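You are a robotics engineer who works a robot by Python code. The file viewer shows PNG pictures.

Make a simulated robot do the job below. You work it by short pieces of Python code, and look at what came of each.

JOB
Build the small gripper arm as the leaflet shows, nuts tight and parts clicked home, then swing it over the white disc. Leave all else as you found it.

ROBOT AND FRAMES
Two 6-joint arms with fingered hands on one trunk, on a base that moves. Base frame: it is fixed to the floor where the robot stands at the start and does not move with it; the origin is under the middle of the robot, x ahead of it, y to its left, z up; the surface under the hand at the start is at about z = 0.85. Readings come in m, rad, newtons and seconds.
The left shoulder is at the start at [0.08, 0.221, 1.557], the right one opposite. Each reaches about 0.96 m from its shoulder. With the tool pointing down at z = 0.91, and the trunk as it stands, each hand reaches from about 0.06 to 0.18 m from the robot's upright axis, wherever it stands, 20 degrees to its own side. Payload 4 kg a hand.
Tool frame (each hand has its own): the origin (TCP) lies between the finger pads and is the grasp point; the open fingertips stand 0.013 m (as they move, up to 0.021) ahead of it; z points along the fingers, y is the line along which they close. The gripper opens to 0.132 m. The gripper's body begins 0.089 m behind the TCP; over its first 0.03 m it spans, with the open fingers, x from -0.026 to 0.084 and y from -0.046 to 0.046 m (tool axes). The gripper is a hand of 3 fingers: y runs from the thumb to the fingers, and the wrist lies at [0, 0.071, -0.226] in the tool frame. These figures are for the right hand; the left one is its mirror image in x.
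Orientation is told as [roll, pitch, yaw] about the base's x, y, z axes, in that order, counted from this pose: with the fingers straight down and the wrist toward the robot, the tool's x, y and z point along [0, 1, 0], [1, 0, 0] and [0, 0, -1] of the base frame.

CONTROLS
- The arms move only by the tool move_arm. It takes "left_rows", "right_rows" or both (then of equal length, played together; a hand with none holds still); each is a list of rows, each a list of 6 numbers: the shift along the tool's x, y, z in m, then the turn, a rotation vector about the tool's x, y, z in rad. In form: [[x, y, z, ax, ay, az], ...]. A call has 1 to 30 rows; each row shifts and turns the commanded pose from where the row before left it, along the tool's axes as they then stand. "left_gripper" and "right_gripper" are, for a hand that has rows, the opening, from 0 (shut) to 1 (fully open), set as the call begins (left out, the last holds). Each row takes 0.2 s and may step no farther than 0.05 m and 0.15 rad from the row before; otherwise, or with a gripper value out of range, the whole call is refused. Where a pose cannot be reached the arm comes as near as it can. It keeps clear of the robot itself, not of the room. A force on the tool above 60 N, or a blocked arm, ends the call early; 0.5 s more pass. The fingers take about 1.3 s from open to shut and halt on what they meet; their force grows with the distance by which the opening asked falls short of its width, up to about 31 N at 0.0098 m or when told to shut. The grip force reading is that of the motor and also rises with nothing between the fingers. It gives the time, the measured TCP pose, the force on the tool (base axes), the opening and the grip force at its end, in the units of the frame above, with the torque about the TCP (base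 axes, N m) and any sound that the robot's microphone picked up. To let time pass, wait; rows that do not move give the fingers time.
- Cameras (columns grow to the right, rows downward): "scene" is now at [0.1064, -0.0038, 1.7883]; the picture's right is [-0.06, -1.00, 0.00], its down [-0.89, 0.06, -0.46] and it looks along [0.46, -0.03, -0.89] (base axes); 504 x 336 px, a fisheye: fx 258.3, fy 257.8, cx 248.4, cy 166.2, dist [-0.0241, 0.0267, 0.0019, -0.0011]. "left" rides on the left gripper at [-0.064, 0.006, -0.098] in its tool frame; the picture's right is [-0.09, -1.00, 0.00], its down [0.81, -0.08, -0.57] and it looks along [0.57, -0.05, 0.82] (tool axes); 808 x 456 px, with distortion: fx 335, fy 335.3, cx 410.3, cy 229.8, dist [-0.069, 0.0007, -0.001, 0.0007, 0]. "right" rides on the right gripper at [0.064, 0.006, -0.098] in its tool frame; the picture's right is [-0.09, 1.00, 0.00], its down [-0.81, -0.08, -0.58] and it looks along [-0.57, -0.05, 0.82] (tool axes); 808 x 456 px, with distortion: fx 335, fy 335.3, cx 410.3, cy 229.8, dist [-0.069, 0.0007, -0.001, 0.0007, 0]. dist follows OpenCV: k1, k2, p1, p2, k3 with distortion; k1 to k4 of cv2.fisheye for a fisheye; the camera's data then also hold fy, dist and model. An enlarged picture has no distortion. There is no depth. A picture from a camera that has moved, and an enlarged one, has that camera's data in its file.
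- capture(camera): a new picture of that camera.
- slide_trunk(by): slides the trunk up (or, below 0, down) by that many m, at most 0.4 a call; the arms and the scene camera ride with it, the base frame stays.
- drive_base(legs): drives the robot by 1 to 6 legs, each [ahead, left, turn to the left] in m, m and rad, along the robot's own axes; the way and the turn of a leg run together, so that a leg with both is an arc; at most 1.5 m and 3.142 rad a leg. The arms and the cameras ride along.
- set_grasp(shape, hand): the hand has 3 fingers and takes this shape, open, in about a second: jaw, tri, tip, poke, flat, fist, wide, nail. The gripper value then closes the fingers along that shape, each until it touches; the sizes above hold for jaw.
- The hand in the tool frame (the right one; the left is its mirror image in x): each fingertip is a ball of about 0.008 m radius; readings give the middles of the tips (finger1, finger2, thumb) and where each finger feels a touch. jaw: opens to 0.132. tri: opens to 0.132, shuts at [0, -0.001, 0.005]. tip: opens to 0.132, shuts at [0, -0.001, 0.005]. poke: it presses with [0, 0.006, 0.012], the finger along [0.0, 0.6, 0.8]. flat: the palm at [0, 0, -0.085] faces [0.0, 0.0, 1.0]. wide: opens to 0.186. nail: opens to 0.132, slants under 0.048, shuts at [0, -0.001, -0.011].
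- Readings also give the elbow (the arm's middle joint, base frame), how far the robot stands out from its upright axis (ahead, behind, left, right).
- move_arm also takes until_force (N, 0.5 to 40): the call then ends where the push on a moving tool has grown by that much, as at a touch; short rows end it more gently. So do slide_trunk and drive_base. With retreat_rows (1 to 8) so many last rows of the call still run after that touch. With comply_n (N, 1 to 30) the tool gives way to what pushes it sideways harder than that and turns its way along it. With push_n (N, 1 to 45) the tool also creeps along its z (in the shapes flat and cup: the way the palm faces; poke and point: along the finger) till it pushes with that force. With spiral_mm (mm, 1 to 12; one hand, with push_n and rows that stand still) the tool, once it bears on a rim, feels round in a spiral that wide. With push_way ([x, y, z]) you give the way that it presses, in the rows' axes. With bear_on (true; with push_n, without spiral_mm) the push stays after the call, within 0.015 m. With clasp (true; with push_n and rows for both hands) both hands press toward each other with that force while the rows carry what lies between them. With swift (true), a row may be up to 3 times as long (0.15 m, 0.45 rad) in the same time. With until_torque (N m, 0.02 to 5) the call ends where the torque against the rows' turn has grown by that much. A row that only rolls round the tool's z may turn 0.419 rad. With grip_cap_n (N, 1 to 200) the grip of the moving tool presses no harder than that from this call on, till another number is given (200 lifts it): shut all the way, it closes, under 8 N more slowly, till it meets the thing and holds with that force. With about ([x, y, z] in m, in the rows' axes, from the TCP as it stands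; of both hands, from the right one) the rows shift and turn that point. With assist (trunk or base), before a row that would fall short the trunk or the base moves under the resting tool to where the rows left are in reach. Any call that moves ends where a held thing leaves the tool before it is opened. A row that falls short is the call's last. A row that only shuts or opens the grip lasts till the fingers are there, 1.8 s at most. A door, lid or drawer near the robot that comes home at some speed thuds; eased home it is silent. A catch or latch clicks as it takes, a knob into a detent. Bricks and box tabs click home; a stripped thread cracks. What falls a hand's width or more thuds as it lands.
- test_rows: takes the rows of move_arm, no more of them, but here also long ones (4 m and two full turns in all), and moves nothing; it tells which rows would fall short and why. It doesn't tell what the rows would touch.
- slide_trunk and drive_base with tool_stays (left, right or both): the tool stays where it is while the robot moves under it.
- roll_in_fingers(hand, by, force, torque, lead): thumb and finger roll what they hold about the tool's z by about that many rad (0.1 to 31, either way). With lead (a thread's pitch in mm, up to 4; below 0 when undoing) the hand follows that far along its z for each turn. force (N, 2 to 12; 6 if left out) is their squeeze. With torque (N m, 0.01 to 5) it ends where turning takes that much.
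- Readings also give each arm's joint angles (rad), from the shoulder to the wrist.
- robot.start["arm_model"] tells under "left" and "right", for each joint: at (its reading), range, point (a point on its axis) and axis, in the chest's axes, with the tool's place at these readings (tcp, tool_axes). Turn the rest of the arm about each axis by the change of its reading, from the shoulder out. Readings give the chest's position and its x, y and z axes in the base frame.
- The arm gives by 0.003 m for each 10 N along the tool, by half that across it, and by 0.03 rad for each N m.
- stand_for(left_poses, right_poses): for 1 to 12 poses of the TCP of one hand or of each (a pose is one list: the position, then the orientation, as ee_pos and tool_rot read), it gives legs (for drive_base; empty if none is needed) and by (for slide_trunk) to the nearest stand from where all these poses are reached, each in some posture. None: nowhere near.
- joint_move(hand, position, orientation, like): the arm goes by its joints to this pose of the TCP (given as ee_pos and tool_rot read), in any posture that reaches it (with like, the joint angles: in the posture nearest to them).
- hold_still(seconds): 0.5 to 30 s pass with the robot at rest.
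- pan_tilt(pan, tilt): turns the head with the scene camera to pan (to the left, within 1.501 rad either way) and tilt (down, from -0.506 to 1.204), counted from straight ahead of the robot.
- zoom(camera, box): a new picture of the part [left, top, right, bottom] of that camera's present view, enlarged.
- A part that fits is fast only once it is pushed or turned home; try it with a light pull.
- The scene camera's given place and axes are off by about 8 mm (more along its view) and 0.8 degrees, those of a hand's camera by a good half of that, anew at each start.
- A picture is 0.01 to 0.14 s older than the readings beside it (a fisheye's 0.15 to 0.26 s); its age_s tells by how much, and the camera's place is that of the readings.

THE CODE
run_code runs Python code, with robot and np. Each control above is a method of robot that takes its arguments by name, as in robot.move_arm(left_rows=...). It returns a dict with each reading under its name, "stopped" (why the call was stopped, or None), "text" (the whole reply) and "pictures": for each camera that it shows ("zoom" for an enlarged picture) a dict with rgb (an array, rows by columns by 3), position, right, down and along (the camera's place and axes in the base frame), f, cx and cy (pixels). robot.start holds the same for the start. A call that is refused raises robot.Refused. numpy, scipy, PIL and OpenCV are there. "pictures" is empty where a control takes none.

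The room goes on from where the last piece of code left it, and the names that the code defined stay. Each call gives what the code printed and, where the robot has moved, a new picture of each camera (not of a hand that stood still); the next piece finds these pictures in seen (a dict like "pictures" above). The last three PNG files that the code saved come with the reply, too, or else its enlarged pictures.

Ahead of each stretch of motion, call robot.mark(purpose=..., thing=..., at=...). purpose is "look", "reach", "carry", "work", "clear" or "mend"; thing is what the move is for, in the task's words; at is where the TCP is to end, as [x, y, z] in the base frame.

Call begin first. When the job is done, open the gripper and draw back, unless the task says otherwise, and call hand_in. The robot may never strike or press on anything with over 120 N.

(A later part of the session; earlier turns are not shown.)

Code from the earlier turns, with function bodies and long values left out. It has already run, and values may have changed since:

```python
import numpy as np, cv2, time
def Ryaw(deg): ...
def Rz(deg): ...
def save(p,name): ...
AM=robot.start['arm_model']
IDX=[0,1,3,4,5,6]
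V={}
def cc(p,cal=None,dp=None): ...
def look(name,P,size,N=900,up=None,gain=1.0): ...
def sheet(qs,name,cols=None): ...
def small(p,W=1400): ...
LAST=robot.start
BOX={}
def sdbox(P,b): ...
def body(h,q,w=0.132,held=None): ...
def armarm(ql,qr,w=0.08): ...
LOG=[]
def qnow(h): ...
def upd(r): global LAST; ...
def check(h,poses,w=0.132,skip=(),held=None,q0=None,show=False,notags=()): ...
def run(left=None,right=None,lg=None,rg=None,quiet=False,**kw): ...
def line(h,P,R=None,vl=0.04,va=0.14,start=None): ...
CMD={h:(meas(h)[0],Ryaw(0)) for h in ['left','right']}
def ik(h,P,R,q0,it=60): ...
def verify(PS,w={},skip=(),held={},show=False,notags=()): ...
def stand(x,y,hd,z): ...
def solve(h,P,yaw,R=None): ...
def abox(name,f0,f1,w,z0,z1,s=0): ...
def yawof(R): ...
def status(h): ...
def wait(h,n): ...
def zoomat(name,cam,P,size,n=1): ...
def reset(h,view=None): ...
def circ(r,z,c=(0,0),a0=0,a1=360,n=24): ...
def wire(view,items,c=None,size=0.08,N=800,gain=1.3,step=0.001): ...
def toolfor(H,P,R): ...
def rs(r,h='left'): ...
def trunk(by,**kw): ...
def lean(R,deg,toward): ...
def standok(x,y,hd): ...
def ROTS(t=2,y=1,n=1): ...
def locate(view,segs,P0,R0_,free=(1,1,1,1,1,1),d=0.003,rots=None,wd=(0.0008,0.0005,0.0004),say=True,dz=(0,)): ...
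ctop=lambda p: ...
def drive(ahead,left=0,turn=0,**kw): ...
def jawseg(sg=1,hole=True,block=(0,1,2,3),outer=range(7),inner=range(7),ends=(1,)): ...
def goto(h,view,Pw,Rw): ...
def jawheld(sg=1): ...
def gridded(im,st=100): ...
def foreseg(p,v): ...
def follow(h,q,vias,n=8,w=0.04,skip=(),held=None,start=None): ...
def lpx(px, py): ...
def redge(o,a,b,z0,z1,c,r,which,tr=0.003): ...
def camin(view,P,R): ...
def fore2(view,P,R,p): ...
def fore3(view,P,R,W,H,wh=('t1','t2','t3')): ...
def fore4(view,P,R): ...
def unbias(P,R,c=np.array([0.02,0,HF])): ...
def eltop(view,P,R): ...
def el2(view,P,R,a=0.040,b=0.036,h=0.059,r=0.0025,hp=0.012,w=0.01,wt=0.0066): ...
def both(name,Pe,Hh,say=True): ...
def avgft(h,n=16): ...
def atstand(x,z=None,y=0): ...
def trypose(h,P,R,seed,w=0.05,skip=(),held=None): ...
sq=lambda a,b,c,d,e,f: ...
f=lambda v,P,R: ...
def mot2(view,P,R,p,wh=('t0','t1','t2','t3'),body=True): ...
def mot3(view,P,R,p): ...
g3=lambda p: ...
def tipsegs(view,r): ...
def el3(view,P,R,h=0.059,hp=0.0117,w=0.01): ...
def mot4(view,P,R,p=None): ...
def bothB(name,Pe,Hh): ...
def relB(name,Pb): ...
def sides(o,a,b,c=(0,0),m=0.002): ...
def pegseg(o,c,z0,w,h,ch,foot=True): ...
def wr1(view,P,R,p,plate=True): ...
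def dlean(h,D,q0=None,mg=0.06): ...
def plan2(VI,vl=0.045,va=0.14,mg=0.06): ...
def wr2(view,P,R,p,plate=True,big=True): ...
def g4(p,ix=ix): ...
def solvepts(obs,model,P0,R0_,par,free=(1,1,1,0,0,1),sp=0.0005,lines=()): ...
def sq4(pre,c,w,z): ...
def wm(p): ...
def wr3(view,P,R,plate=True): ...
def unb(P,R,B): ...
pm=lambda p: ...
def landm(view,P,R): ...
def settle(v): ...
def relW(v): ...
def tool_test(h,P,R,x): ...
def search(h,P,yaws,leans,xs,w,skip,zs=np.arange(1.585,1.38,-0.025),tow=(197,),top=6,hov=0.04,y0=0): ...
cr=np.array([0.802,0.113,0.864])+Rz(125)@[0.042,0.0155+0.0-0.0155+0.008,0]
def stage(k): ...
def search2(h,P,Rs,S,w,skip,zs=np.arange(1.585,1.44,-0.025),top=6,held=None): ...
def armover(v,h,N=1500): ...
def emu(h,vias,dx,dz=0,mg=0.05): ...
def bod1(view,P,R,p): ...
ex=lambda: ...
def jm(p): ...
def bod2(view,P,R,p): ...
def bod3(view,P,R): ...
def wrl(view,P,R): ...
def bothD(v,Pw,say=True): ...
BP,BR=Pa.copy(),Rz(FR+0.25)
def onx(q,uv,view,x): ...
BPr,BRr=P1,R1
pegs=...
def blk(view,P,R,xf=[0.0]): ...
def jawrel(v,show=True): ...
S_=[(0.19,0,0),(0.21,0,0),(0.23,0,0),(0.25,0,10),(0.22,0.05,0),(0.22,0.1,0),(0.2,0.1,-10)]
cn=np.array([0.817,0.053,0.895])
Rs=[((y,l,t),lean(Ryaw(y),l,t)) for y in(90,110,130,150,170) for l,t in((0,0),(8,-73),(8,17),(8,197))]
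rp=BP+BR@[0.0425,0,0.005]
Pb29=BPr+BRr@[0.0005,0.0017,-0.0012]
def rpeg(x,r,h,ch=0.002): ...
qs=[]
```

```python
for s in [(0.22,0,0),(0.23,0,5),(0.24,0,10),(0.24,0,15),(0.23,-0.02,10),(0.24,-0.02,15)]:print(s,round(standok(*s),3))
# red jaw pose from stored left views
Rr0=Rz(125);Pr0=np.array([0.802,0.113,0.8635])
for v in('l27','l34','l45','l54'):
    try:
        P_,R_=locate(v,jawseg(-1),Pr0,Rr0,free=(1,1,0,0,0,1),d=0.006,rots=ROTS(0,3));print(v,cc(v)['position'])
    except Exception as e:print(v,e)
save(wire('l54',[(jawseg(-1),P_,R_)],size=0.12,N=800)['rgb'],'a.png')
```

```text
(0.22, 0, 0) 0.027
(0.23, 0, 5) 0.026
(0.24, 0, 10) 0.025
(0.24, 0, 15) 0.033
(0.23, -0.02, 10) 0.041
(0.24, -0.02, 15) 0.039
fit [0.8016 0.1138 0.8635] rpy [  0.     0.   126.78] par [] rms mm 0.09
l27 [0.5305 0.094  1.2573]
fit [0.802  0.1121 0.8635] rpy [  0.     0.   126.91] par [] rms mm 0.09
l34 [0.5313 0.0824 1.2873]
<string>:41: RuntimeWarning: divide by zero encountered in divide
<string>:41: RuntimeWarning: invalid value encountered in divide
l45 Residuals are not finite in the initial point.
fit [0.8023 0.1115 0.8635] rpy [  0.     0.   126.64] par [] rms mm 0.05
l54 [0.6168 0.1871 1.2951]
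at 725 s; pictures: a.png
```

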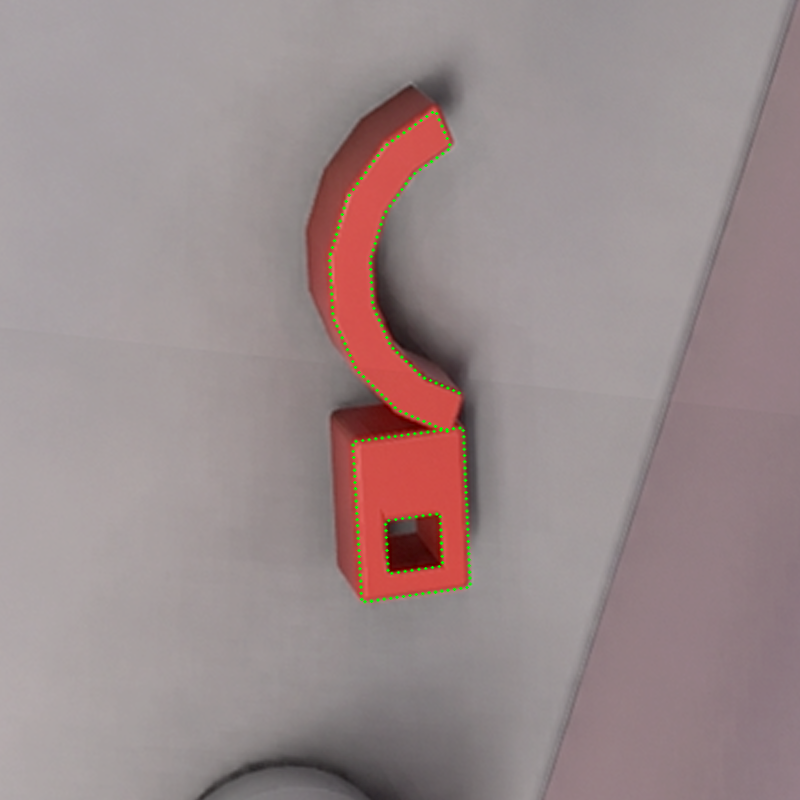

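```python
Pr0=np.array([0.802,0.112,0.8665]);Rr0=Rz(126.8)
def arcgrip(a):
    t=np.radians(a);return Pr0+Rr0@[0.042+0.0222*np.cos(t),-0.0155+0.0222*np.sin(t),0]
def clear2(h,q,w,skip,held=None):
    L=body(h,q,w,held);P=np.array([l[0] for l in L]);r=np.array([l[1] for l in L]);o={}
    for n,b in BOX.items():
        if n in skip:continue
        d=(sdbox(P,b)-r).min();k='model' if n.startswith('m_') else n
        if d<0.06:o[k]=min(o.get(k,9),round(float(d),3))
    return o
res=[]
for s in [(0.22,0,0),(0.24,0,10),(0.245,-0.01,15),(0.25,-0.02,20)]:
    for a in(90,100):
        for l,t in[(0,0),(8,-53),(14,-53),(8,0),(14,0),(8,37),(14,-25),(8,127),(8,90)]:
            R=lean(Ryaw(126.8+a),l,t)
            for z in (1.585,1.56,1.535,1.51):
                stand(*s,z);q,m=solve('left',arcgrip(a),126.8+a,R)
                if m>0.04:
                    c=clear2('left',q,0.03,('table','red'));res.append((c.get('model',0.06),s,z,a,l,t,c,round(float(m),2),q[IDX].round(2)));break
upd(LAST);res.sort(key=lambda t:-t[0])
for o in res[:30]:print(o)
print([round(standok(*s),3) for s in [(0.245,-0.01,15),(0.25,-0.02,20)]])
```

```text
(0.027, (0.245, -0.01, 15), 1.56, 100, 14, -25, {'can': 0.024, 'wall': 0.024, 'model': 0.027}, 0.06, array([-0.56,  0.63,  0.46, -0.74, -1.11, -1.76]))
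(0.026, (0.24, 0, 10), 1.585, 90, 14, -25, {'can': 0.034, 'wall': 0.026, 'model': 0.026}, 0.14, array([-0.48,  0.55,  0.54, -0.71, -1.  , -1.9 ]))
(0.024, (0.22, 0, 0), 1.585, 100, 14, -25, {'can': 0.024, 'wall': 0.024, 'model': 0.024}, 0.19, array([-0.32,  0.51,  0.59, -0.73, -1.13, -1.76]))
(0.023, (0.22, 0, 0), 1.585, 100, 14, 0, {'can': 0.028, 'wall': 0.018, 'model': 0.023}, 0.26, array([-0.27,  0.48,  0.66, -0.61, -1.11, -1.85]))
(0.022, (0.245, -0.01, 15), 1.56, 100, 14, 0, {'can': 0.028, 'wall': 0.018, 'model': 0.022}, 0.15, array([-0.52,  0.6 ,  0.55, -0.61, -1.1 , -1.86]))
(0.02, (0.24, 0, 10), 1.585, 90, 14, 0, {'can': 0.038, 'wall': 0.02, 'model': 0.02}, 0.21, array([-0.43,  0.52,  0.61, -0.57, -0.98, -2.  ]))
(0.019, (0.245, -0.01, 15), 1.585, 100, 8, 0, {'can': 0.031, 'wall': 0.03, 'model': 0.019}, 0.15, array([-0.53,  0.55,  0.55, -0.69, -0.99, -1.74]))
(0.015, (0.25, -0.02, 20), 1.56, 90, 14, -25, {'can': 0.034, 'wall': 0.026, 'model': 0.015}, 0.12, array([-0.61,  0.61,  0.52, -0.69, -1.  , -1.97]))
(0.015, (0.25, -0.02, 20), 1.585, 100, 8, 37, {'can': 0.034, 'wall': 0.03, 'model': 0.015}, 0.16, array([-0.56,  0.55,  0.56, -0.62, -0.92, -1.79]))
(0.013, (0.22, 0, 0), 1.585, 100, 14, -53, {'can': 0.023, 'wall': 0.035, 'model': 0.013}, 0.21, array([-0.36,  0.48,  0.61, -0.86, -1.15, -1.66]))
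(0.013, (0.25, -0.02, 20), 1.56, 90, 14, 0, {'can': 0.038, 'wall': 0.02, 'model': 0.013}, 0.17, array([-0.56,  0.59,  0.57, -0.56, -0.99, -2.07]))
(0.012, (0.245, -0.01, 15), 1.585, 100, 8, -53, {'can': 0.029, 'wall': 0.039, 'model': 0.012}, 0.12, array([-0.58,  0.55,  0.52, -0.85, -1.03, -1.61]))
(0.012, (0.245, -0.01, 15), 1.56, 100, 14, -53, {'can': 0.023, 'wall': 0.035, 'model': 0.012}, 0.11, array([-0.61,  0.59,  0.51, -0.86, -1.14, -1.67]))
(0.011, (0.25, -0.02, 20), 1.585, 90, 8, 0, {'can': 0.042, 'wall': 0.031, 'model': 0.011}, 0.17, array([-0.57,  0.54,  0.57, -0.65, -0.87, -1.94]))
(0.01, (0.24, 0, 10), 1.585, 90, 14, -53, {'can': 0.034, 'wall': 0.037, 'model': 0.01}, 0.16, array([-0.53,  0.52,  0.56, -0.84, -1.03, -1.8 ]))
(0.01, (0.24, 0, 10), 1.56, 100, 14, -25, {'can': 0.024, 'wall': 0.024, 'model': 0.01}, 0.21, array([-0.5 ,  0.55,  0.61, -0.71, -1.17, -1.8 ]))
(0.009, (0.24, 0, 10), 1.56, 100, 14, 0, {'can': 0.028, 'wall': 0.018, 'model': 0.009}, 0.28, array([-0.45,  0.52,  0.68, -0.6 , -1.16, -1.88]))
(0.008, (0.22, 0, 0), 1.585, 90, 14, -25, {'can': 0.034, 'wall': 0.026, 'model': 0.008}, 0.34, array([-0.3 ,  0.43,  0.74, -0.67, -1.06, -1.97]))
(0.007, (0.24, 0, 10), 1.585, 100, 8, 0, {'can': 0.031, 'wall': 0.03, 'model': 0.007}, 0.28, array([-0.46,  0.47,  0.68, -0.67, -1.05, -1.76]))
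(0.004, (0.22, 0, 0), 1.585, 90, 14, 0, {'can': 0.038, 'wall': 0.02, 'model': 0.004}, 0.38, array([-0.25,  0.41,  0.78, -0.55, -1.04, -2.06]))
(0.004, (0.245, -0.01, 15), 1.56, 90, 14, -25, {'can': 0.034, 'wall': 0.026, 'model': 0.004}, 0.25, array([-0.55,  0.53,  0.65, -0.67, -1.06, -1.99]))
(0.003, (0.245, -0.01, 15), 1.585, 100, 8, 37, {'can': 0.034, 'wall': 0.03, 'model': 0.003}, 0.29, array([-0.49,  0.47,  0.69, -0.6 , -0.97, -1.8 ]))
(0.002, (0.25, -0.02, 20), 1.585, 90, 8, -53, {'can': 0.039, 'wall': 0.039, 'model': 0.002}, 0.16, array([-0.63,  0.53,  0.56, -0.82, -0.9 , -1.81]))
(0.001, (0.24, 0, 10), 1.585, 100, 8, -53, {'can': 0.029, 'wall': 0.039, 'model': 0.001}, 0.24, array([-0.52,  0.48,  0.64, -0.82, -1.08, -1.64]))
(0.001, (0.245, -0.01, 15), 1.585, 90, 8, 0, {'can': 0.042, 'wall': 0.031, 'model': 0.001}, 0.29, array([-0.51,  0.47,  0.69, -0.63, -0.93, -1.95]))
(0.0, (0.245, -0.01, 15), 1.56, 90, 14, 0, {'can': 0.038, 'wall': 0.02, 'model': 0.0}, 0.3, array([-0.5 ,  0.51,  0.7 , -0.54, -1.04, -2.08]))
(-0.001, (0.24, 0, 10), 1.56, 100, 14, -53, {'can': 0.023, 'wall': 0.035, 'model': -0.001}, 0.24, array([-0.54,  0.52,  0.64, -0.84, -1.19, -1.71]))
(-0.001, (0.25, -0.02, 20), 1.535, 100, 14, 0, {'can': 0.028, 'wall': 0.018, 'model': -0.001}, 0.24, array([-0.58,  0.59,  0.64, -0.59, -1.16, -1.94]))
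(-0.001, (0.25, -0.02, 20), 1.535, 100, 14, -25, {'can': 0.024, 'wall': 0.024, 'model': -0.001}, 0.18, array([-0.62,  0.61,  0.58, -0.71, -1.17, -1.86]))
(-0.002, (0.25, -0.02, 20), 1.56, 90, 14, -53, {'can': 0.034, 'wall': 0.037, 'model': -0.002}, 0.17, array([-0.65,  0.56,  0.57, -0.82, -1.03, -1.88]))
[np.float64(0.031), np.float64(0.027)]
at 725 s; pictures: none, as the robot has not moved
```

```python
pz=None
for c,r,_ in LOG:
    z=r['chest position'][2]
    if pz is not None and abs(z-pz)>0.004:print('%.0f'%r['clock'],'dz %.3f'%(z-pz),'z %.3f'%z,'L',np.round(r['left_ee_pos'],2),'q4 %.2f'%r['left_joint angles'][3],'R',np.round(r['right_ee_pos'],2),'q4 %.2f'%r['right_joint angles'][3])
    pz=z
print(AM['left']['range'])
res=[]
cn=np.array([0.817,0.053,0.892])
for s in [(0.21,0,0),(0.22,0,0),(0.23,0,5),(0.24,0,10)]:
    for y in(60,75,90,105,120,135):
        for l,t in[(0,0),(8,-73),(14,-73),(8,197),(14,197),(10,-120),(16,-120)]:
            R=lean(Ryaw(y),l,t)
            for z in (1.585,1.56,1.535,1.51):
                stand(*s,z);q,m=solve('right',cn,y,R)
                if m>0.04:
                    c=clear2('right',q,0.06,('table','red','can'));res.append((min(c.values(),default=0.06),s,z,y,l,t,c,round(float(m),2),q[IDX].round(2)));break
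upd(LAST);res.sort(key=lambda t:-t[0])
for o in res[:25]:print(o)
```

```text
148 dz -0.069 z 1.488 L [0.63 0.   0.93] q4 1.21 R [ 0.42 -0.21  0.93] q4 1.92
518 dz 0.089 z 1.578 L [0.67 0.18 1.02] q4 0.78 R [ 0.42 -0.21  1.02] q4 1.93
601 dz -0.018 z 1.560 L [0.72 0.01 0.87] q4 0.37 R [ 0.46 -0.28  0.99] q4 2.26
[[-1.8675, 1.8675], [-1.15192, 2.16421], [0.0, 0.0], [0.03491, 2.56563], [-2.86234, 2.86234], [-2.00713, 2.00713], [-3.00197, 3.00197]]
(0.035, (0.23, 0, 5), 1.585, 105, 10, -120, {'wall': 0.043, 'model': 0.035}, 0.06, array([-0.5 ,  0.64,  0.46, -0.61, -1.26, -0.97]))
(0.029, (0.24, 0, 10), 1.585, 90, 8, 197, {'wall': 0.029, 'model': 0.041}, 0.09, array([-0.46,  0.62,  0.49, -0.59, -1.48, -0.72]))
(0.029, (0.24, 0, 10), 1.585, 120, 0, 0, {'wall': 0.029, 'model': 0.033}, 0.14, array([-0.47,  0.59,  0.54, -0.72, -1.31, -1.2 ]))
(0.028, (0.23, 0, 5), 1.585, 120, 14, -73, {'wall': 0.028, 'model': 0.041}, 0.08, array([-0.44,  0.64,  0.48, -0.51, -1.13, -1.33]))
(0.026, (0.23, 0, 5), 1.56, 90, 10, -120, {'wall': 0.026, 'model': 0.027}, 0.14, array([-0.48,  0.65,  0.54, -0.5 , -1.46, -0.85]))
(0.026, (0.23, 0, 5), 1.585, 90, 16, -120, {'wall': 0.042, 'model': 0.026}, 0.17, array([-0.46,  0.59,  0.57, -0.46, -1.34, -0.82]))
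(0.026, (0.24, 0, 10), 1.585, 90, 10, -120, {'wall': 0.026, 'model': 0.029}, 0.23, array([-0.41,  0.55,  0.63, -0.49, -1.47, -0.83]))
(0.024, (0.24, 0, 10), 1.585, 75, 14, 197, {'wall': 0.034, 'model': 0.024}, 0.22, array([-0.45,  0.55,  0.62, -0.49, -1.54, -0.5 ]))
(0.022, (0.21, 0, 0), 1.56, 135, 14, -73, {'wall': 0.028, 'model': 0.022}, 0.07, array([-0.5 ,  0.69,  0.47, -0.52, -0.99, -1.56]))
(0.022, (0.24, 0, 10), 1.585, 60, 14, 197, {'wall': 0.022, 'model': 0.039}, 0.15, array([-0.42,  0.6 ,  0.55, -0.34, -1.58, -0.32]))
(0.021, (0.23, 0, 5), 1.56, 75, 14, 197, {'wall': 0.034, 'model': 0.021}, 0.14, array([-0.52,  0.64,  0.54, -0.49, -1.54, -0.52]))
(0.021, (0.24, 0, 10), 1.585, 75, 16, -120, {'wall': 0.028, 'model': 0.021}, 0.33, array([-0.37,  0.5 ,  0.73, -0.34, -1.51, -0.68]))
(0.02, (0.21, 0, 0), 1.535, 120, 14, -73, {'wall': 0.028, 'model': 0.02}, 0.09, array([-0.5 ,  0.72,  0.49, -0.49, -1.2 , -1.4 ]))
(0.02, (0.22, 0, 0), 1.535, 75, 16, -120, {'wall': 0.028, 'model': 0.02}, 0.13, array([-0.51,  0.71,  0.53, -0.35, -1.51, -0.7 ]))
(0.019, (0.23, 0, 5), 1.585, 135, 8, -73, {'wall': 0.029, 'model': 0.019}, 0.2, array([-0.48,  0.57,  0.6 , -0.63, -1.07, -1.49]))
(0.018, (0.22, 0, 0), 1.56, 135, 8, -73, {'wall': 0.028, 'model': 0.018}, 0.1, array([-0.55,  0.67,  0.5 , -0.63, -1.06, -1.5 ]))
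(0.018, (0.23, 0, 5), 1.56, 75, 16, -120, {'wall': 0.028, 'model': 0.018}, 0.25, array([-0.44,  0.59,  0.65, -0.34, -1.52, -0.69]))
(0.018, (0.24, 0, 10), 1.585, 120, 8, -73, {'wall': 0.028, 'model': 0.018}, 0.31, array([-0.41,  0.51,  0.71, -0.59, -1.28, -1.31]))
(0.017, (0.23, 0, 5), 1.585, 120, 8, 197, {'wall': 0.045, 'model': 0.017}, 0.11, array([-0.55,  0.6 ,  0.51, -0.8 , -1.22, -1.07]))
(0.016, (0.21, 0, 0), 1.56, 120, 10, -120, {'wall': 0.043, 'model': 0.016}, 0.05, array([-0.56,  0.69,  0.45, -0.69, -1.13, -1.18]))
(0.016, (0.22, 0, 0), 1.535, 120, 8, -73, {'wall': 0.028, 'model': 0.016}, 0.11, array([-0.55,  0.71,  0.51, -0.59, -1.27, -1.34]))
(0.015, (0.21, 0, 0), 1.51, 105, 14, -73, {'wall': 0.015, 'model': 0.022}, 0.07, array([-0.5 ,  0.78,  0.47, -0.44, -1.39, -1.23]))
(0.015, (0.22, 0, 0), 1.51, 105, 8, -73, {'wall': 0.015, 'model': 0.016}, 0.09, array([-0.55,  0.76,  0.49, -0.53, -1.46, -1.17]))
(0.015, (0.23, 0, 5), 1.535, 105, 0, 0, {'wall': 0.015, 'model': 0.031}, 0.04, array([-0.53,  0.73,  0.44, -0.65, -1.48, -1.06]))
(0.015, (0.23, 0, 5), 1.56, 105, 14, -73, {'wall': 0.015, 'model': 0.037}, 0.11, array([-0.43,  0.67,  0.51, -0.45, -1.34, -1.18]))
at 725 s; pictures: none, as the robot has not moved
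```

```python
RLr=lean(Ryaw(224),13,-28);PLr=arcgrip(97);RRc=lean(Ryaw(105),10,-120)
for s in [(0.22,0,5),(0.225,0,6),(0.23,0,5),(0.23,0,7),(0.23,0,9),(0.235,0,8),(0.235,-0.01,10)]:
    print(s,round(standok(*s),3));stand(*s,1.585)
    for h,P,R,w,sk in(('left',PLr,RLr,0.03,('table','red')),('right',cn,RRc,0.06,('table','red','can'))):
        o=[]
        for dz in(0,0.04,0.1,0.2):
            q,m=solve(h,P+[0,0,dz],yawof(R),R);o.append((dz,round(float(q[3]),2),clear2(h,q,w,sk)))
        print('  ',h[0],o)
upd(LAST)
```

```text
(0.22, 0, 5) 0.036
   l [(0, 0.45, {'can': 0.027, 'wall': 0.027, 'model': 0.036}), (0.04, 0.81, {'can': 0.039, 'wall': 0.027, 'model': 0.015}), (0.1, 1.1, {'wall': 0.027, 'model': 0.019}), (0.2, 1.41, {'wall': 0.027, 'model': 0.029})]
   r [(0, 0.33, {'wall': 0.024}), (0.04, 0.73, {'wall': 0.043, 'model': 0.029}), (0.1, 1.03, {'wall': 0.043, 'model': 0.037}), (0.2, 1.32, {'wall': 0.043})]
(0.225, 0, 6) 0.033
   l [(0, 0.46, {'can': 0.027, 'wall': 0.027, 'model': 0.034}), (0.04, 0.82, {'can': 0.039, 'wall': 0.027, 'model': 0.015}), (0.1, 1.1, {'wall': 0.027, 'model': 0.019}), (0.2, 1.41, {'wall': 0.027, 'model': 0.029})]
   r [(0, 0.46, {'wall': 0.043, 'model': 0.036}), (0.04, 0.8, {'wall': 0.043, 'model': 0.023}), (0.1, 1.07, {'wall': 0.043, 'model': 0.033}), (0.2, 1.36, {'wall': 0.043})]
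(0.23, 0, 5) 0.026
   l [(0, 0.57, {'can': 0.027, 'wall': 0.027, 'model': 0.023}), (0.04, 0.87, {'can': 0.039, 'wall': 0.027, 'model': 0.01}), (0.1, 1.15, {'wall': 0.027, 'model': 0.016}), (0.2, 1.45, {'wall': 0.027, 'model': 0.024})]
   r [(0, 0.46, {'wall': 0.043, 'model': 0.035}), (0.04, 0.8, {'wall': 0.043, 'model': 0.023}), (0.1, 1.07, {'wall': 0.043, 'model': 0.033}), (0.2, 1.36, {'wall': 0.043})]
(0.23, 0, 7) 0.03
   l [(0, 0.47, {'can': 0.027, 'wall': 0.027, 'model': 0.033}), (0.04, 0.82, {'can': 0.039, 'wall': 0.027, 'model': 0.014}), (0.1, 1.11, {'wall': 0.027, 'model': 0.019}), (0.2, 1.42, {'wall': 0.027, 'model': 0.028})]
   r [(0, 0.57, {'wall': 0.043, 'model': 0.024}), (0.04, 0.86, {'wall': 0.043, 'model': 0.017}), (0.1, 1.12, {'wall': 0.043, 'model': 0.029}), (0.2, 1.4, {'wall': 0.043, 'model': 0.059})]
(0.23, 0, 9) 0.033
   l [(0, 0.33, {'can': 0.016, 'wall': 0.017, 'model': 0.057}), (0.04, 0.76, {'can': 0.039, 'wall': 0.027, 'model': 0.019}), (0.1, 1.07, {'wall': 0.027, 'model': 0.022}), (0.2, 1.38, {'wall': 0.027, 'model': 0.032})]
   r [(0, 0.66, {'wall': 0.043, 'model': 0.016}), (0.04, 0.91, {'wall': 0.043, 'model': 0.013}), (0.1, 1.16, {'wall': 0.043, 'model': 0.026}), (0.2, 1.43, {'wall': 0.043, 'model': 0.055})]
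(0.235, 0, 8) 0.027
   l [(0, 0.48, {'can': 0.027, 'wall': 0.027, 'model': 0.032}), (0.04, 0.83, {'can': 0.039, 'wall': 0.027, 'model': 0.014}), (0.1, 1.11, {'wall': 0.027, 'model': 0.019}), (0.2, 1.42, {'wall': 0.027, 'model': 0.028})]
   r [(0, 0.66, {'wall': 0.043, 'model': 0.016}), (0.04, 0.91, {'wall': 0.043, 'model': 0.013}), (0.1, 1.16, {'wall': 0.043, 'model': 0.026}), (0.2, 1.43, {'wall': 0.043, 'model': 0.055})]
(0.235, -0.01, 10) 0.033
   l [(0, 0.39, {'can': 0.027, 'wall': 0.027, 'model': 0.041}), (0.04, 0.79, {'can': 0.039, 'wall': 0.027, 'model': 0.016}), (0.1, 1.09, {'wall': 0.027, 'model': 0.02}), (0.2, 1.4, {'wall': 0.027, 'model': 0.031})]
   r [(0, 0.68, {'wall': 0.043, 'model': 0.014}), (0.04, 0.93, {'wall': 0.043, 'model': 0.013}), (0.1, 1.17, {'wall': 0.043, 'model': 0.026}), (0.2, 1.44, {'wall': 0.043, 'model': 0.055})]
at 725 s; pictures: none, as the robot has not moved
```

```python
Hr0=(RLr.T@(Pr0-(PLr+[0,0,0.0])),RLr.T@Rr0)   # rough in-hand pose of the red jaw
PLp,RLp=toolfor(Hr0,BP+BR@[0,0.016,0.016],BR);print(PLp,yawof(RLp))
rpk=BP+BR@[0.042,0,0]
for s in [(0.0,0,0),(0.04,0,0),(0.07,0,0),(0.07,-0.017,6),(0.10,-0.013,6),(0.04,-0.02,6),(0.13,-0.01,6)]:
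  for z in(1.585,):
    print(s,z,round(standok(*s),3));stand(*s,z)
    o=[]
    for dz in(0,0.03,0.06):
        q,m=solve('left',PLp+[0,0,dz],yawof(RLp),RLp);o.append((dz,round(float(m),2),q[IDX].round(2),clear2('left',q,0.01,('table','m_body2','m_body3'))))
    print('  red',o[0],o[1][1],o[2][1])
    o=[]
    for y in(60,90,120,150,180,200):
        R=Rz(y-105)@RRc;q,m=solve('right',rpk+[0,0,0.045],y,R);q2,m2=solve('right',rpk+[0,0,0.085],y,R);o.append((y,round(float(m),2),round(float(m2),2),min(clear2('right',q,0.04,('table','m_body2','m_body3')).values(),default=0.06)))
    print('  can',o)
    o=[]
    for y in(0,30,60,90,120,150,180):
        q,m=solve('right',[0.3315,0,0.872],y);o.append((y,round(float(m),2),clear2('right',q,0.04,('table','lid'))))
    print('  lid',o)
upd(LAST)
```

```text
[0.4741 0.2212 1.1606] -155.01737183487197
(0.0, 0, 0) 1.585 0.032
  red (0, 0.19, array([-0.18,  0.1 ,  2.09, -0.5 , -1.72, -2.81]), {'model': 0.03}) 0.15 0.1
  can [(60, -0.35, -0.44, 0.031), (90, -0.22, -0.29, 0.025), (120, 0.01, -0.07, 0.025), (150, 0.25, 0.17, 0.031), (180, 0.45, 0.36, 0.043), (200, 0.34, 0.32, 0.039)]
  lid [(0, 0.09, {}), (30, -0.0, {}), (60, 0.01, {}), (90, 0.14, {}), (120, 0.37, {}), (150, 0.68, {}), (180, 0.95, {})]
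(0.04, 0, 0) 1.585 0.032
  red (0, 0.2, array([-0.2 ,  0.  ,  2.21, -0.51, -1.74, -2.8 ]), {'model': 0.03}) 0.15 0.1
  can [(60, -0.44, -0.52, 0.031), (90, -0.3, -0.37, 0.025), (120, -0.07, -0.14, 0.025), (150, 0.18, 0.1, 0.031), (180, 0.38, 0.3, 0.043), (200, 0.38, 0.36, 0.039)]
  lid [(0, 0.1, {}), (30, -0.01, {}), (60, -0.02, {}), (90, 0.1, {}), (120, 0.31, {}), (150, 0.62, {}), (180, 0.88, {})]
(0.07, 0, 0) 1.585 0.032
  red (0, 0.21, array([-0.22, -0.07,  2.29, -0.52, -1.76, -2.79]), {'model': 0.03}) 0.16 0.07
  can [(60, -0.49, -0.58, 0.031), (90, -0.35, -0.43, 0.025), (120, -0.12, -0.19, 0.025), (150, 0.13, 0.05, 0.031), (180, 0.34, 0.25, 0.043), (200, 0.41, 0.34, 0.039)]
  lid [(0, 0.12, {}), (30, -0.01, {}), (60, -0.03, {}), (90, 0.07, {}), (120, 0.27, {}), (150, 0.56, {}), (180, 0.78, {})]
(0.07, -0.017, 6) 1.585 0.039
  red (0, 0.18, array([-0.28, -0.02,  2.23, -0.5 , -1.74, -2.82]), {'model': 0.03}) 0.13 0.08
  can [(60, -0.51, -0.6, 0.031), (90, -0.38, -0.46, 0.025), (120, -0.15, -0.22, 0.025), (150, 0.1, 0.02, 0.031), (180, 0.32, 0.23, 0.043), (200, 0.41, 0.32, 0.039)]
  lid [(0, 0.15, {}), (30, -0.0, {}), (60, -0.04, {}), (90, 0.04, {}), (120, 0.23, {}), (150, 0.51, {}), (180, 0.78, {})]
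(0.1, -0.013, 6) 1.585 0.038
  red (0, 0.2, array([-0.31, -0.09,  2.31, -0.51, -1.75, -2.81]), {'model': 0.03}) 0.14 0.08
  can [(60, -0.57, -0.65, 0.031), (90, -0.43, -0.51, 0.025), (120, -0.2, -0.27, 0.025), (150, 0.05, -0.02, 0.031), (180, 0.27, 0.18, 0.043), (200, 0.37, 0.28, 0.039)]
  lid [(0, 0.18, {}), (30, 0.01, {}), (60, -0.04, {}), (90, 0.02, {}), (120, 0.19, {}), (150, 0.45, {}), (180, 0.67, {})]
(0.04, -0.02, 6) 1.585 0.039
  red (0, 0.17, array([-0.25,  0.05,  2.15, -0.48, -1.72, -2.84]), {'model': 0.03}) 0.12 0.08
  can [(60, -0.46, -0.55, 0.031), (90, -0.32, -0.4, 0.025), (120, -0.1, -0.17, 0.025), (150, 0.15, 0.07, 0.031), (180, 0.36, 0.27, 0.043), (200, 0.41, 0.36, 0.039)]
  lid [(0, 0.13, {}), (30, -0.01, {}), (60, -0.03, {}), (90, 0.07, {}), (120, 0.27, {}), (150, 0.56, {}), (180, 0.89, {})]
(0.13, -0.01, 6) 1.585 0.038
  red (0, 0.18, array([-0.34, -0.17,  2.38, -0.53, -1.76, -2.78]), {'model': 0.03}) 0.13 0.06
  can [(60, -0.61, -0.7, 0.031), (90, -0.48, -0.56, 0.025), (120, -0.25, -0.32, 0.025), (150, 0.01, -0.07, 0.031), (180, 0.23, 0.14, 0.043), (200, 0.34, 0.24, 0.039)]
  lid [(0, 0.22, {}), (30, 0.04, {}), (60, -0.04, {}), (90, -0.0, {}), (120, 0.15, {}), (150, 0.39, {}), (180, 0.54, {})]
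at 725 s; pictures: none, as the robot has not moved
```

```python
S0=(0.1201,0.0017,0);S1=(0.228,0.0,6)
def rebase(P,R,a,b):
    Rd=Rz(b[2]-a[2]);return Rd@(np.array(P,float)-[a[0],a[1],0])+[b[0],b[1],0],Rd@R
P0,R0c=CMD['right'];dzT=1.585-LAST['chest position'][2]
up=[(P0,R0c)]*2+line('right',P0+[0,0,0.04],vl=0.015)
Pw,Rw=rebase([0.795,0.045,1.13-dzT],RRc,S1,S0);print(Pw,yawof(Rw),dzT)
sv_=CMD['right'];CMD['right']=up[-1]
PS=plan2({'right':[(P0+[0.04,-0.03,0.075],Ryaw(180)),([0.64,0.05,1.21],Ryaw(135)),(Pw,Rw)]})
check('right',PS['right'],0.06,('table',),q0=ik('right',*up[-1],qnow('right'))[0],show=True);CMD['right']=sv_
qR=ik('right',Pw,Rw,solve('right',Pw,yawof(Rw),Rw)[0])[0];qL=qnow('left')
for t in np.linspace(0,1,5):
    stand(*(np.array(S0)+(np.array(S1)-S0)*t),1.585);print(t,clear2('right',qR,0.06,('table',)),clear2('left',qL,0.068,('table',)),armarm(qL,qR))
upd(LAST)
```

```text
[ 0.6887 -0.0128  1.1036] 99.43854858674231 0.02639999999999998
0 [0.5226 0.1988 1.2094] [  -2.   -3. -166.] [-0.97  0.45  1.84 -0.39 -1.75 -2.58] True 0.25 (0.0317, 'm_body', 'tip')
1 [0.5342 0.1911 1.2225] [  -1.   -2. -170.] [-0.96  0.48  1.85 -0.45 -1.78 -2.56] True 0.22 (0.0434, 'm_body', 'tip')
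2 [0.5516 0.1778 1.2379] [  -0.   -0. -177.] [-0.94  0.51  1.84 -0.54 -1.83 -2.53] True 0.18 (0.058, 'm_body', 'tip')
3 [0.568  0.1611 1.2396] [  0.   0. 176.] [-0.91  0.52  1.83 -0.59 -1.86 -2.47] True 0.15 (0.0552, 'm_wrq', 'tip')
4 [0.583  0.1414 1.2374] [  0.   0. 168.] [-0.87  0.52  1.82 -0.64 -1.89 -2.41] True 0.12 (0.0517, 'm_wrq', 'tip')
5 [0.597  0.1199 1.2334] [  0.   0. 161.] [-0.83  0.52  1.81 -0.68 -1.92 -2.35] True 0.09 (0.0511, 'm_wrq', 'tip')
6 [0.6102 0.098  1.228 ] [ -0.   0. 153.] [-0.79  0.51  1.8  -0.72 -1.95 -2.29] True 0.06 (0.056, 'm_wrq', 'tip')
7 [0.622  0.0779 1.2218] [ -2.   2. 146.] [-0.76  0.49  1.81 -0.76 -1.95 -2.21] True 0.06 (0.0623, 'm_fore', 'tip')
8 [0.6333 0.0597 1.2147] [ -4.   3. 139.] [-0.73  0.46  1.82 -0.81 -1.95 -2.12] True 0.06 (0.0561, 'm_fore', 'tip')
9 [0.6441 0.0444 1.2065] [ -6.   5. 132.] [-0.7   0.44  1.81 -0.85 -1.95 -2.02] True 0.06 (0.0547, 'm_fore', 'tip')
10 [0.6547 0.0301 1.1926] [ -9.   4. 125.] [-0.67  0.42  1.8  -0.86 -1.95 -1.9 ] True 0.06 (0.0542, 'm_fore', 'tip')
11 [0.6648 0.0168 1.1731] [-11.   2. 118.] [-0.63  0.4   1.77 -0.83 -1.95 -1.77] True 0.06 (0.0557, 'm_el', 'tip')
12 [0.6741 0.0048 1.1499] [-13.  -1. 112.] [-0.58  0.38  1.74 -0.77 -1.95 -1.64] True 0.06 (0.0395, 'm_elq', 'cam')
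13 [ 0.6823 -0.0053  1.1255] [-13.  -5. 105.] [-0.54  0.38  1.68 -0.7  -1.95 -1.52] True 0.06 (0.0166, 'm_elq', 'cam')
14 [ 0.6871 -0.011   1.1091] [-12.  -7. 101.] [-0.51  0.38  1.64 -0.66 -1.95 -1.45] True 0.06 (0.0045, 'm_elq', 'cam')
15 [ 0.6887 -0.0128  1.1036] [-12.  -7. 100.] [-0.5   0.38  1.62 -0.65 -1.95 -1.42] True 0.06 (0.0016, 'm_elq', 'cam')
right 16 rows; joint margin 0.06, largest joint step 0.13 bad [] clearance (0.0016, 'm_elq', 'cam', 15) end q [-0.5   0.38  1.62 -0.65 -1.95 -1.42]
0.0 {'model': 0.034} {} 0.2659
0.25 {'model': 0.049} {} 0.2659
0.5 {} {} 0.2659
0.75 {} {} 0.2659
1.0 {} {'wall': 0.054} 0.2659
at 725 s; pictures: none, as the robot has not moved
```

```python
robot.mark(purpose='clear',thing='green jaw',at=[0.519,0.201,1.191])
r=run(right=wait('right',2),rg=0.021/0.132);rs(r,'right')
r=trunk(0.026,until_force=5)
print(r['trunk travel left (down, up)'])
zoomat('r30','right',BPr+BRr@[0.02,0,0.012],0.09,n=2);settle('r30');save(small(V['r30']),'a.png')
```

```text
t=727.6 stopped: None {'left_mean force': [0.1, -0.12, 0.15], 'right_mean force': [0.07, -0.43, -0.96], 'right_touch': [[0.0125, 0.0165, 0.0039], [-0.012, 0.0093, 0.0034], [0.0001, -0.0104, 0.0037]], "right joints allow a turn about the tool's z of": [0.698, -0.524]}
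  right [0.5193 0.2016 1.1611] [  -2.46   -3.67 -164.27] err mm [ 0.6  0.4 -3.9] F [0.6, 0.2, -1.1] M [-0.01, 0.02, -0.03] w 0.0197 grip 0.1 q [-0.98  0.39  1.8  -0.37 -1.65 -2.55] chest z 1.5587
t 727.6 z [0.5193, 0.2016, 1.1611] F [0.6, 0.2, -1.1] mean [0.07, -0.43, -0.96] M [-0.01, 0.02, -0.03] heard None 
t=730.0 stopped: None {}
  left [0.5998 0.4499 1.1425] [  -0.4    -0.86 -121.81] err mm [-0.2 -0.1 -3.5] F [0.2, 0.3, -0.1] M [0.0, 0.01, 0.01] w 0.0674 grip 0.1 q [ 0.44  0.15  1.99 -0.36 -1.54 -2.66] chest z 1.586
  right [0.5196 0.2011 1.1866] [  -2.41   -3.67 -164.38] err mm [ 0.9 -0.1 -4.4] F [-0.3, 0.3, -0.3] M [0.01, -0.04, -0.02] w 0.0202 grip 0.1 q [-0.98  0.38  1.8  -0.37 -1.64 -2.55] chest z 1.586
[-0.838, 0.002]
at 730 s; pictures: scene, right, left, a.png
```

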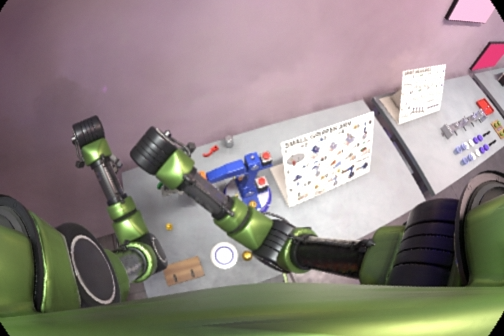

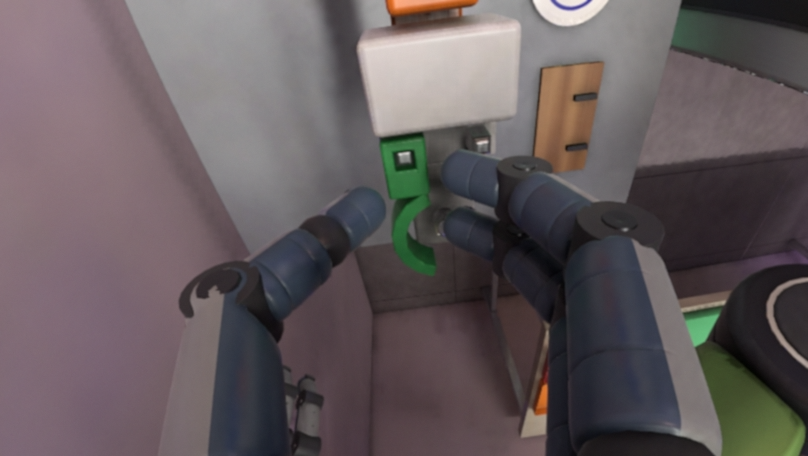

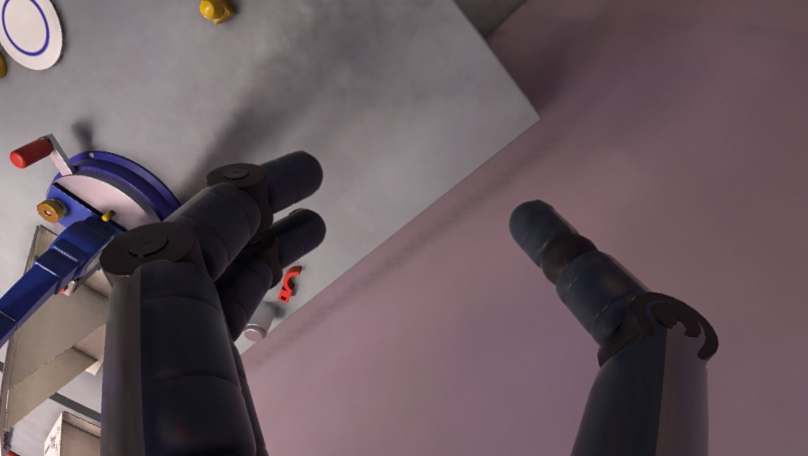

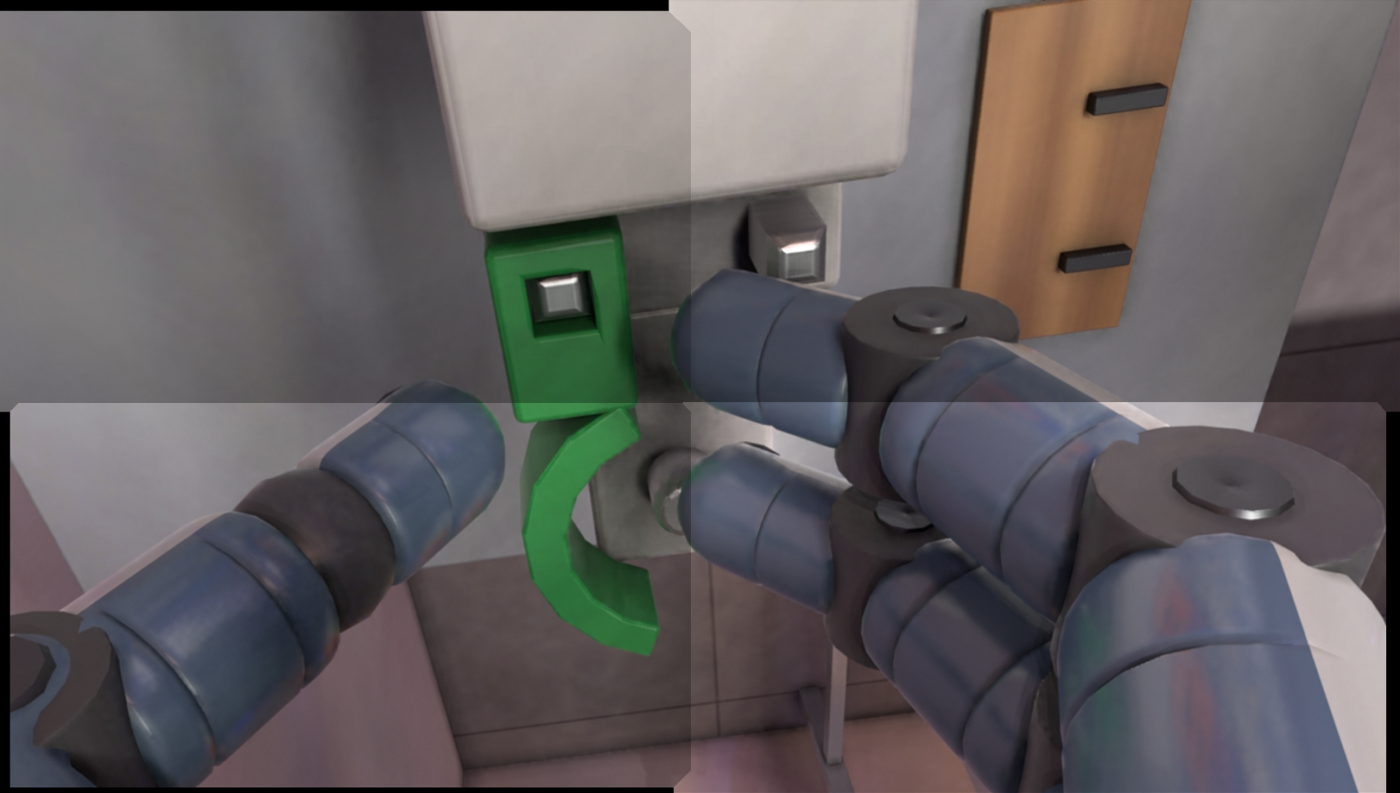

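```python
reset('right');reset('left')
zoomat('l63','left',[0.80,0.09,0.87],0.14,n=1)
abox('m_green',0.205,0.285,0.03,1.144,1.162,s=-0.016)
P0,R0c=CMD['right'];Pw=np.array([0.665,0.02,1.205]);Rw=lean(Ryaw(122),10,-130)
PS=plan2({'right':[(P0+[0.012,-0.008,0.035],Rz(-5)@R0c),([0.58,0.14,1.245],Ryaw(168)),(Pw,Rw)]})
verify(PS,w={'right':0.06},skip=('table',),show=True)
qR=solve('right',*[PS['right'][-1][0]],yawof(PS['right'][-1][1]),PS['right'][-1][1])[0];qL=qnow('left')
for t in np.linspace(0,1,5):
    stand(*(np.array(S0)+(np.array(S1)-S0)*t),1.585);print(t,clear2('right',qR,0.06,('table',)),clear2('left',qL,0.068,('table',)),armarm(qL,qR))
upd(LAST)
```

```text
0 [0.523  0.2006 1.1935] [  -2.   -4. -165.] [-0.96  0.4   1.79 -0.37 -1.65 -2.55] True 0.36 (0.017, 'm_body', 'tip')
1 [0.5305 0.1957 1.2166] [  -2.   -4. -168.] [-0.95  0.44  1.81 -0.39 -1.72 -2.54] True 0.29 (0.0387, 'm_body', 'tip')
2 [0.5459 0.1815 1.2321] [  -2.   -3. -175.] [-0.92  0.46  1.82 -0.45 -1.77 -2.5 ] True 0.24 (0.0537, 'm_body', 'tip')
3 [0.5608 0.1642 1.2407] [ -1.  -1. 178.] [-0.9   0.47  1.82 -0.54 -1.81 -2.45] True 0.2 (0.058, 'm_wrq', 'tip')
4 [0.5754 0.1459 1.2447] [ -0.  -0. 170.] [-0.88  0.48  1.82 -0.61 -1.85 -2.4 ] True 0.16 (0.0582, 'm_wrq', 'tip')
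5 [0.5899 0.1274 1.2447] [ -0.  -0. 163.] [-0.84  0.49  1.81 -0.66 -1.88 -2.34] True 0.13 (0.0597, 'm_wrq', 'tip')
6 [0.6042 0.1088 1.2432] [ -1.  -0. 156.] [-0.8   0.49  1.8  -0.69 -1.91 -2.27] True 0.1 (0.0636, 'm_wrq', 'tip')
7 [0.6181 0.09   1.2398] [ -2.  -0. 148.] [-0.76  0.49  1.79 -0.71 -1.93 -2.2 ] True 0.07 (0.0712, 'm_wrq', 'tip')
8 [0.6314 0.0713 1.2342] [ -3.  -0. 141.] [-0.71  0.48  1.79 -0.73 -1.95 -2.12] True 0.06 (0.0767, 'm_fore', 'tip')
9 [0.644  0.0529 1.2262] [ -6.  -1. 134.] [-0.67  0.45  1.79 -0.73 -1.95 -2.02] True 0.06 (0.0732, 'm_fore', 'tip')
10 [0.6556 0.0351 1.2159] [ -8.  -1. 128.] [-0.63  0.43  1.79 -0.73 -1.95 -1.92] True 0.06 (0.0713, 'm_fore', 'tip')
11 [0.6627 0.0238 1.2079] [-10.  -2. 124.] [-0.6   0.42  1.79 -0.71 -1.95 -1.86] True 0.06 (0.0671, 'm_el', 'tip')
12 [0.665 0.02  1.205] [-10.  -3. 122.] [-0.58  0.42  1.78 -0.71 -1.95 -1.84] True 0.06 (0.0655, 'm_el', 'tip')
right 13 rows; joint margin 0.06, largest joint step 0.10 bad [] clearance (0.017, 'm_body', 'tip', 0) end q [-0.58  0.42  1.78 -0.71 -1.95 -1.84]
arm to arm 0.0888 [(np.float64(0.026), np.float64(0.1289))]
every row is in reach

0.0 {} {} 0.2405
0.25 {} {} 0.2405
0.5 {} {} 0.2405
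0.75 {} {} 0.2405
1.0 {} {'wall': 0.054} 0.2405
at 730 s; pictures: scene, 1348_zoom.png
```

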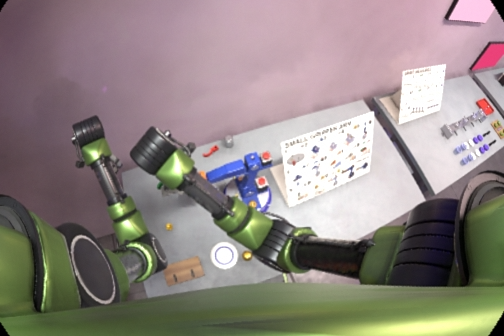

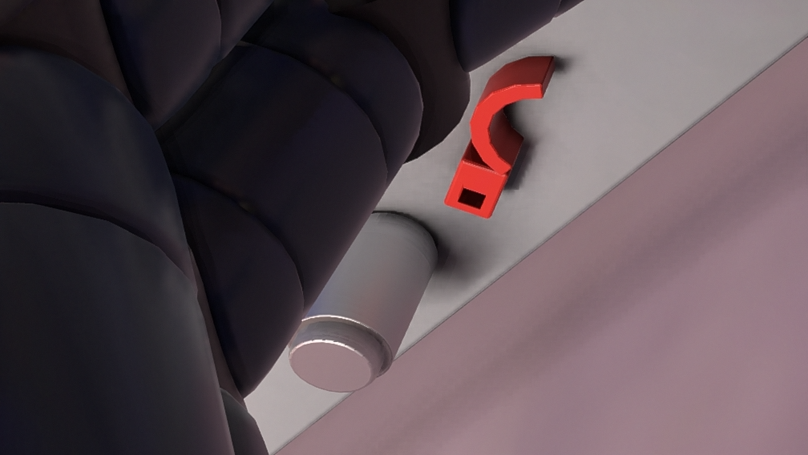

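```python
robot.mark(purpose='reach',thing='grey can',at=[0.817,0.053,0.892])
r=run(right=PS['right'],rg=0.062/0.132)
if not r['stopped']:
    r=drive(0.108,-0.007,np.radians(6))
    reset('left');reset('right');status('left');status('right')
```

```text
t=733.1 stopped: None {"right joints allow a turn about the tool's z of": [0.0, -1.222]}
  right [0.6641 0.0193 1.2075] [ -9.97  -2.98 122.27] err mm [-0.9 -0.7  2.5] F [0.1, 0.5, -0.6] M [0.04, 0.01, 0.01] w 0.0612 grip 0.1 q [-0.6   0.41  1.81 -0.72 -1.96 -1.85] chest z 1.5852
base [0.1202 0.0017 0.    ] -> [ 0.2255 -0.006   0.111 ] stands out [0.587, 0.29, 0.52, 0.319] None
t=735.3 stopped: None {}
  left [0.6555 0.4961 1.1422] [  -0.46   -0.74 -115.79] err mm [3.5 3.6 0.3] F [-0.1, 0.7, -0.1] M [-0.01, -0.01, -0.01] w 0.0674 grip 0.1 q [ 0.44  0.14  1.99 -0.36 -1.54 -2.66] chest z 1.5859
  right [0.7664 0.0769 1.2083] [-10.08  -2.81 128.46] err mm [1.5 4.4 3.3] F [0.1, -0.4, -0.2] M [0.03, -0.01, -0.01] w 0.0612 grip 0.0 q [-0.6   0.41  1.81 -0.72 -1.96 -1.85] chest z 1.5859
left cam tcp [0.6552 0.4973 1.1422] [  -0.54   -0.83 -115.74] | read [0.6555 0.4961 1.1422] [  -0.46   -0.74 -115.79] | cmd [0.6552 0.4973 1.1422] [  -0.5    -0.79 -115.77] | cam-cmd [0. 0. 0.] read-cmd [ 0.3 -1.2 -0. ]
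right cam tcp [0.7671 0.0772 1.2068] [ -9.93  -2.87 128.47] | read [0.7664 0.0769 1.2083] [-10.08  -2.81 128.46] | cmd [0.7671 0.0772 1.2068] [-10.01  -2.84 128.46] | cam-cmd [0. 0. 0.] read-cmd [-0.7 -0.3  1.5]
at 735 s; pictures: scene, right, left
```

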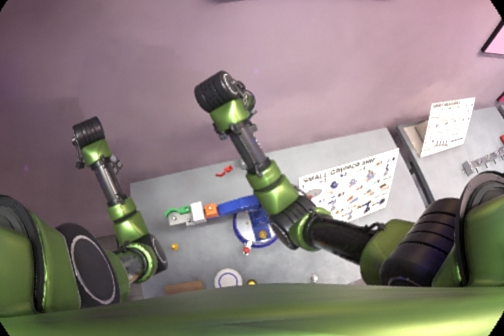

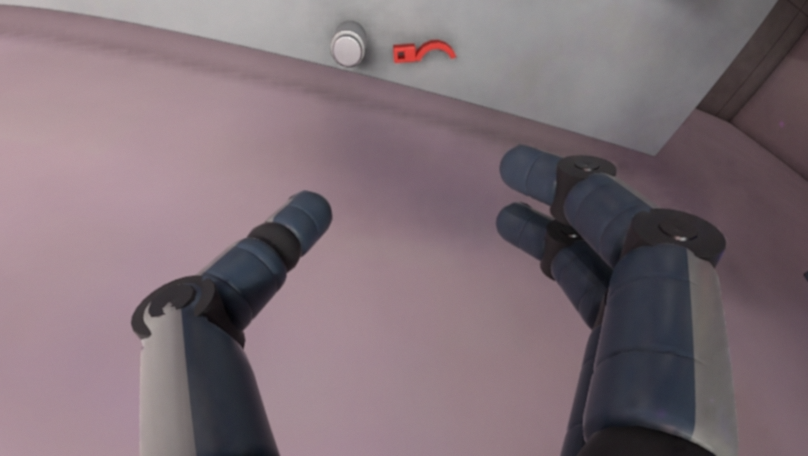

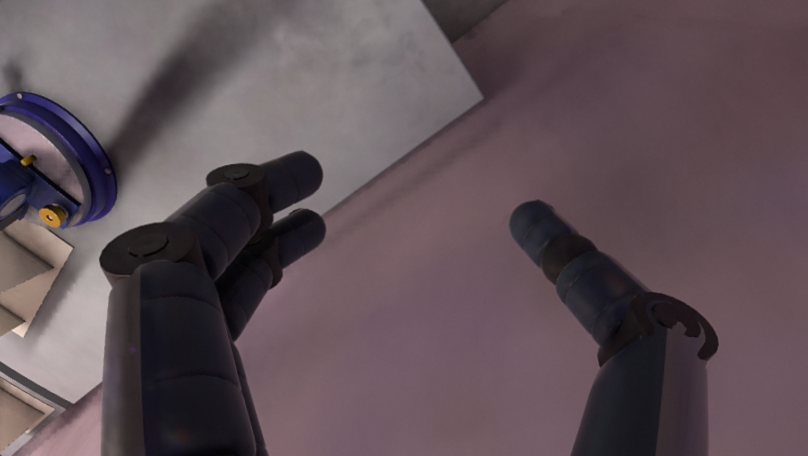

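```python
print(LAST['chest position'],LAST['robot x, y, heading'])
zoomat('r31','right',[0.805,0.085,0.87],0.12,n=1);settle('r31')
P_,R_=locate('r31',jawseg(-1),[0.802,0.112,0.8635],Rr0,free=(1,1,0,0,0,1),d=0.006,rots=ROTS(0,2))
qs=[look(v,[0.817,0.053,0.885],0.085,700,gain=1.3) for v in('r31','l63','l54','s10')]
sheet([gridded(q['rgb']) for q in qs],'a.png',2)
```

```text
[0.229, 0.0002, 1.5859] [0.2255, -0.006, 0.111]
fit [0.805  0.1127 0.8635] rpy [  0.     0.   126.47] par [] rms mm 0.07
at 735 s; pictures: a.png
```

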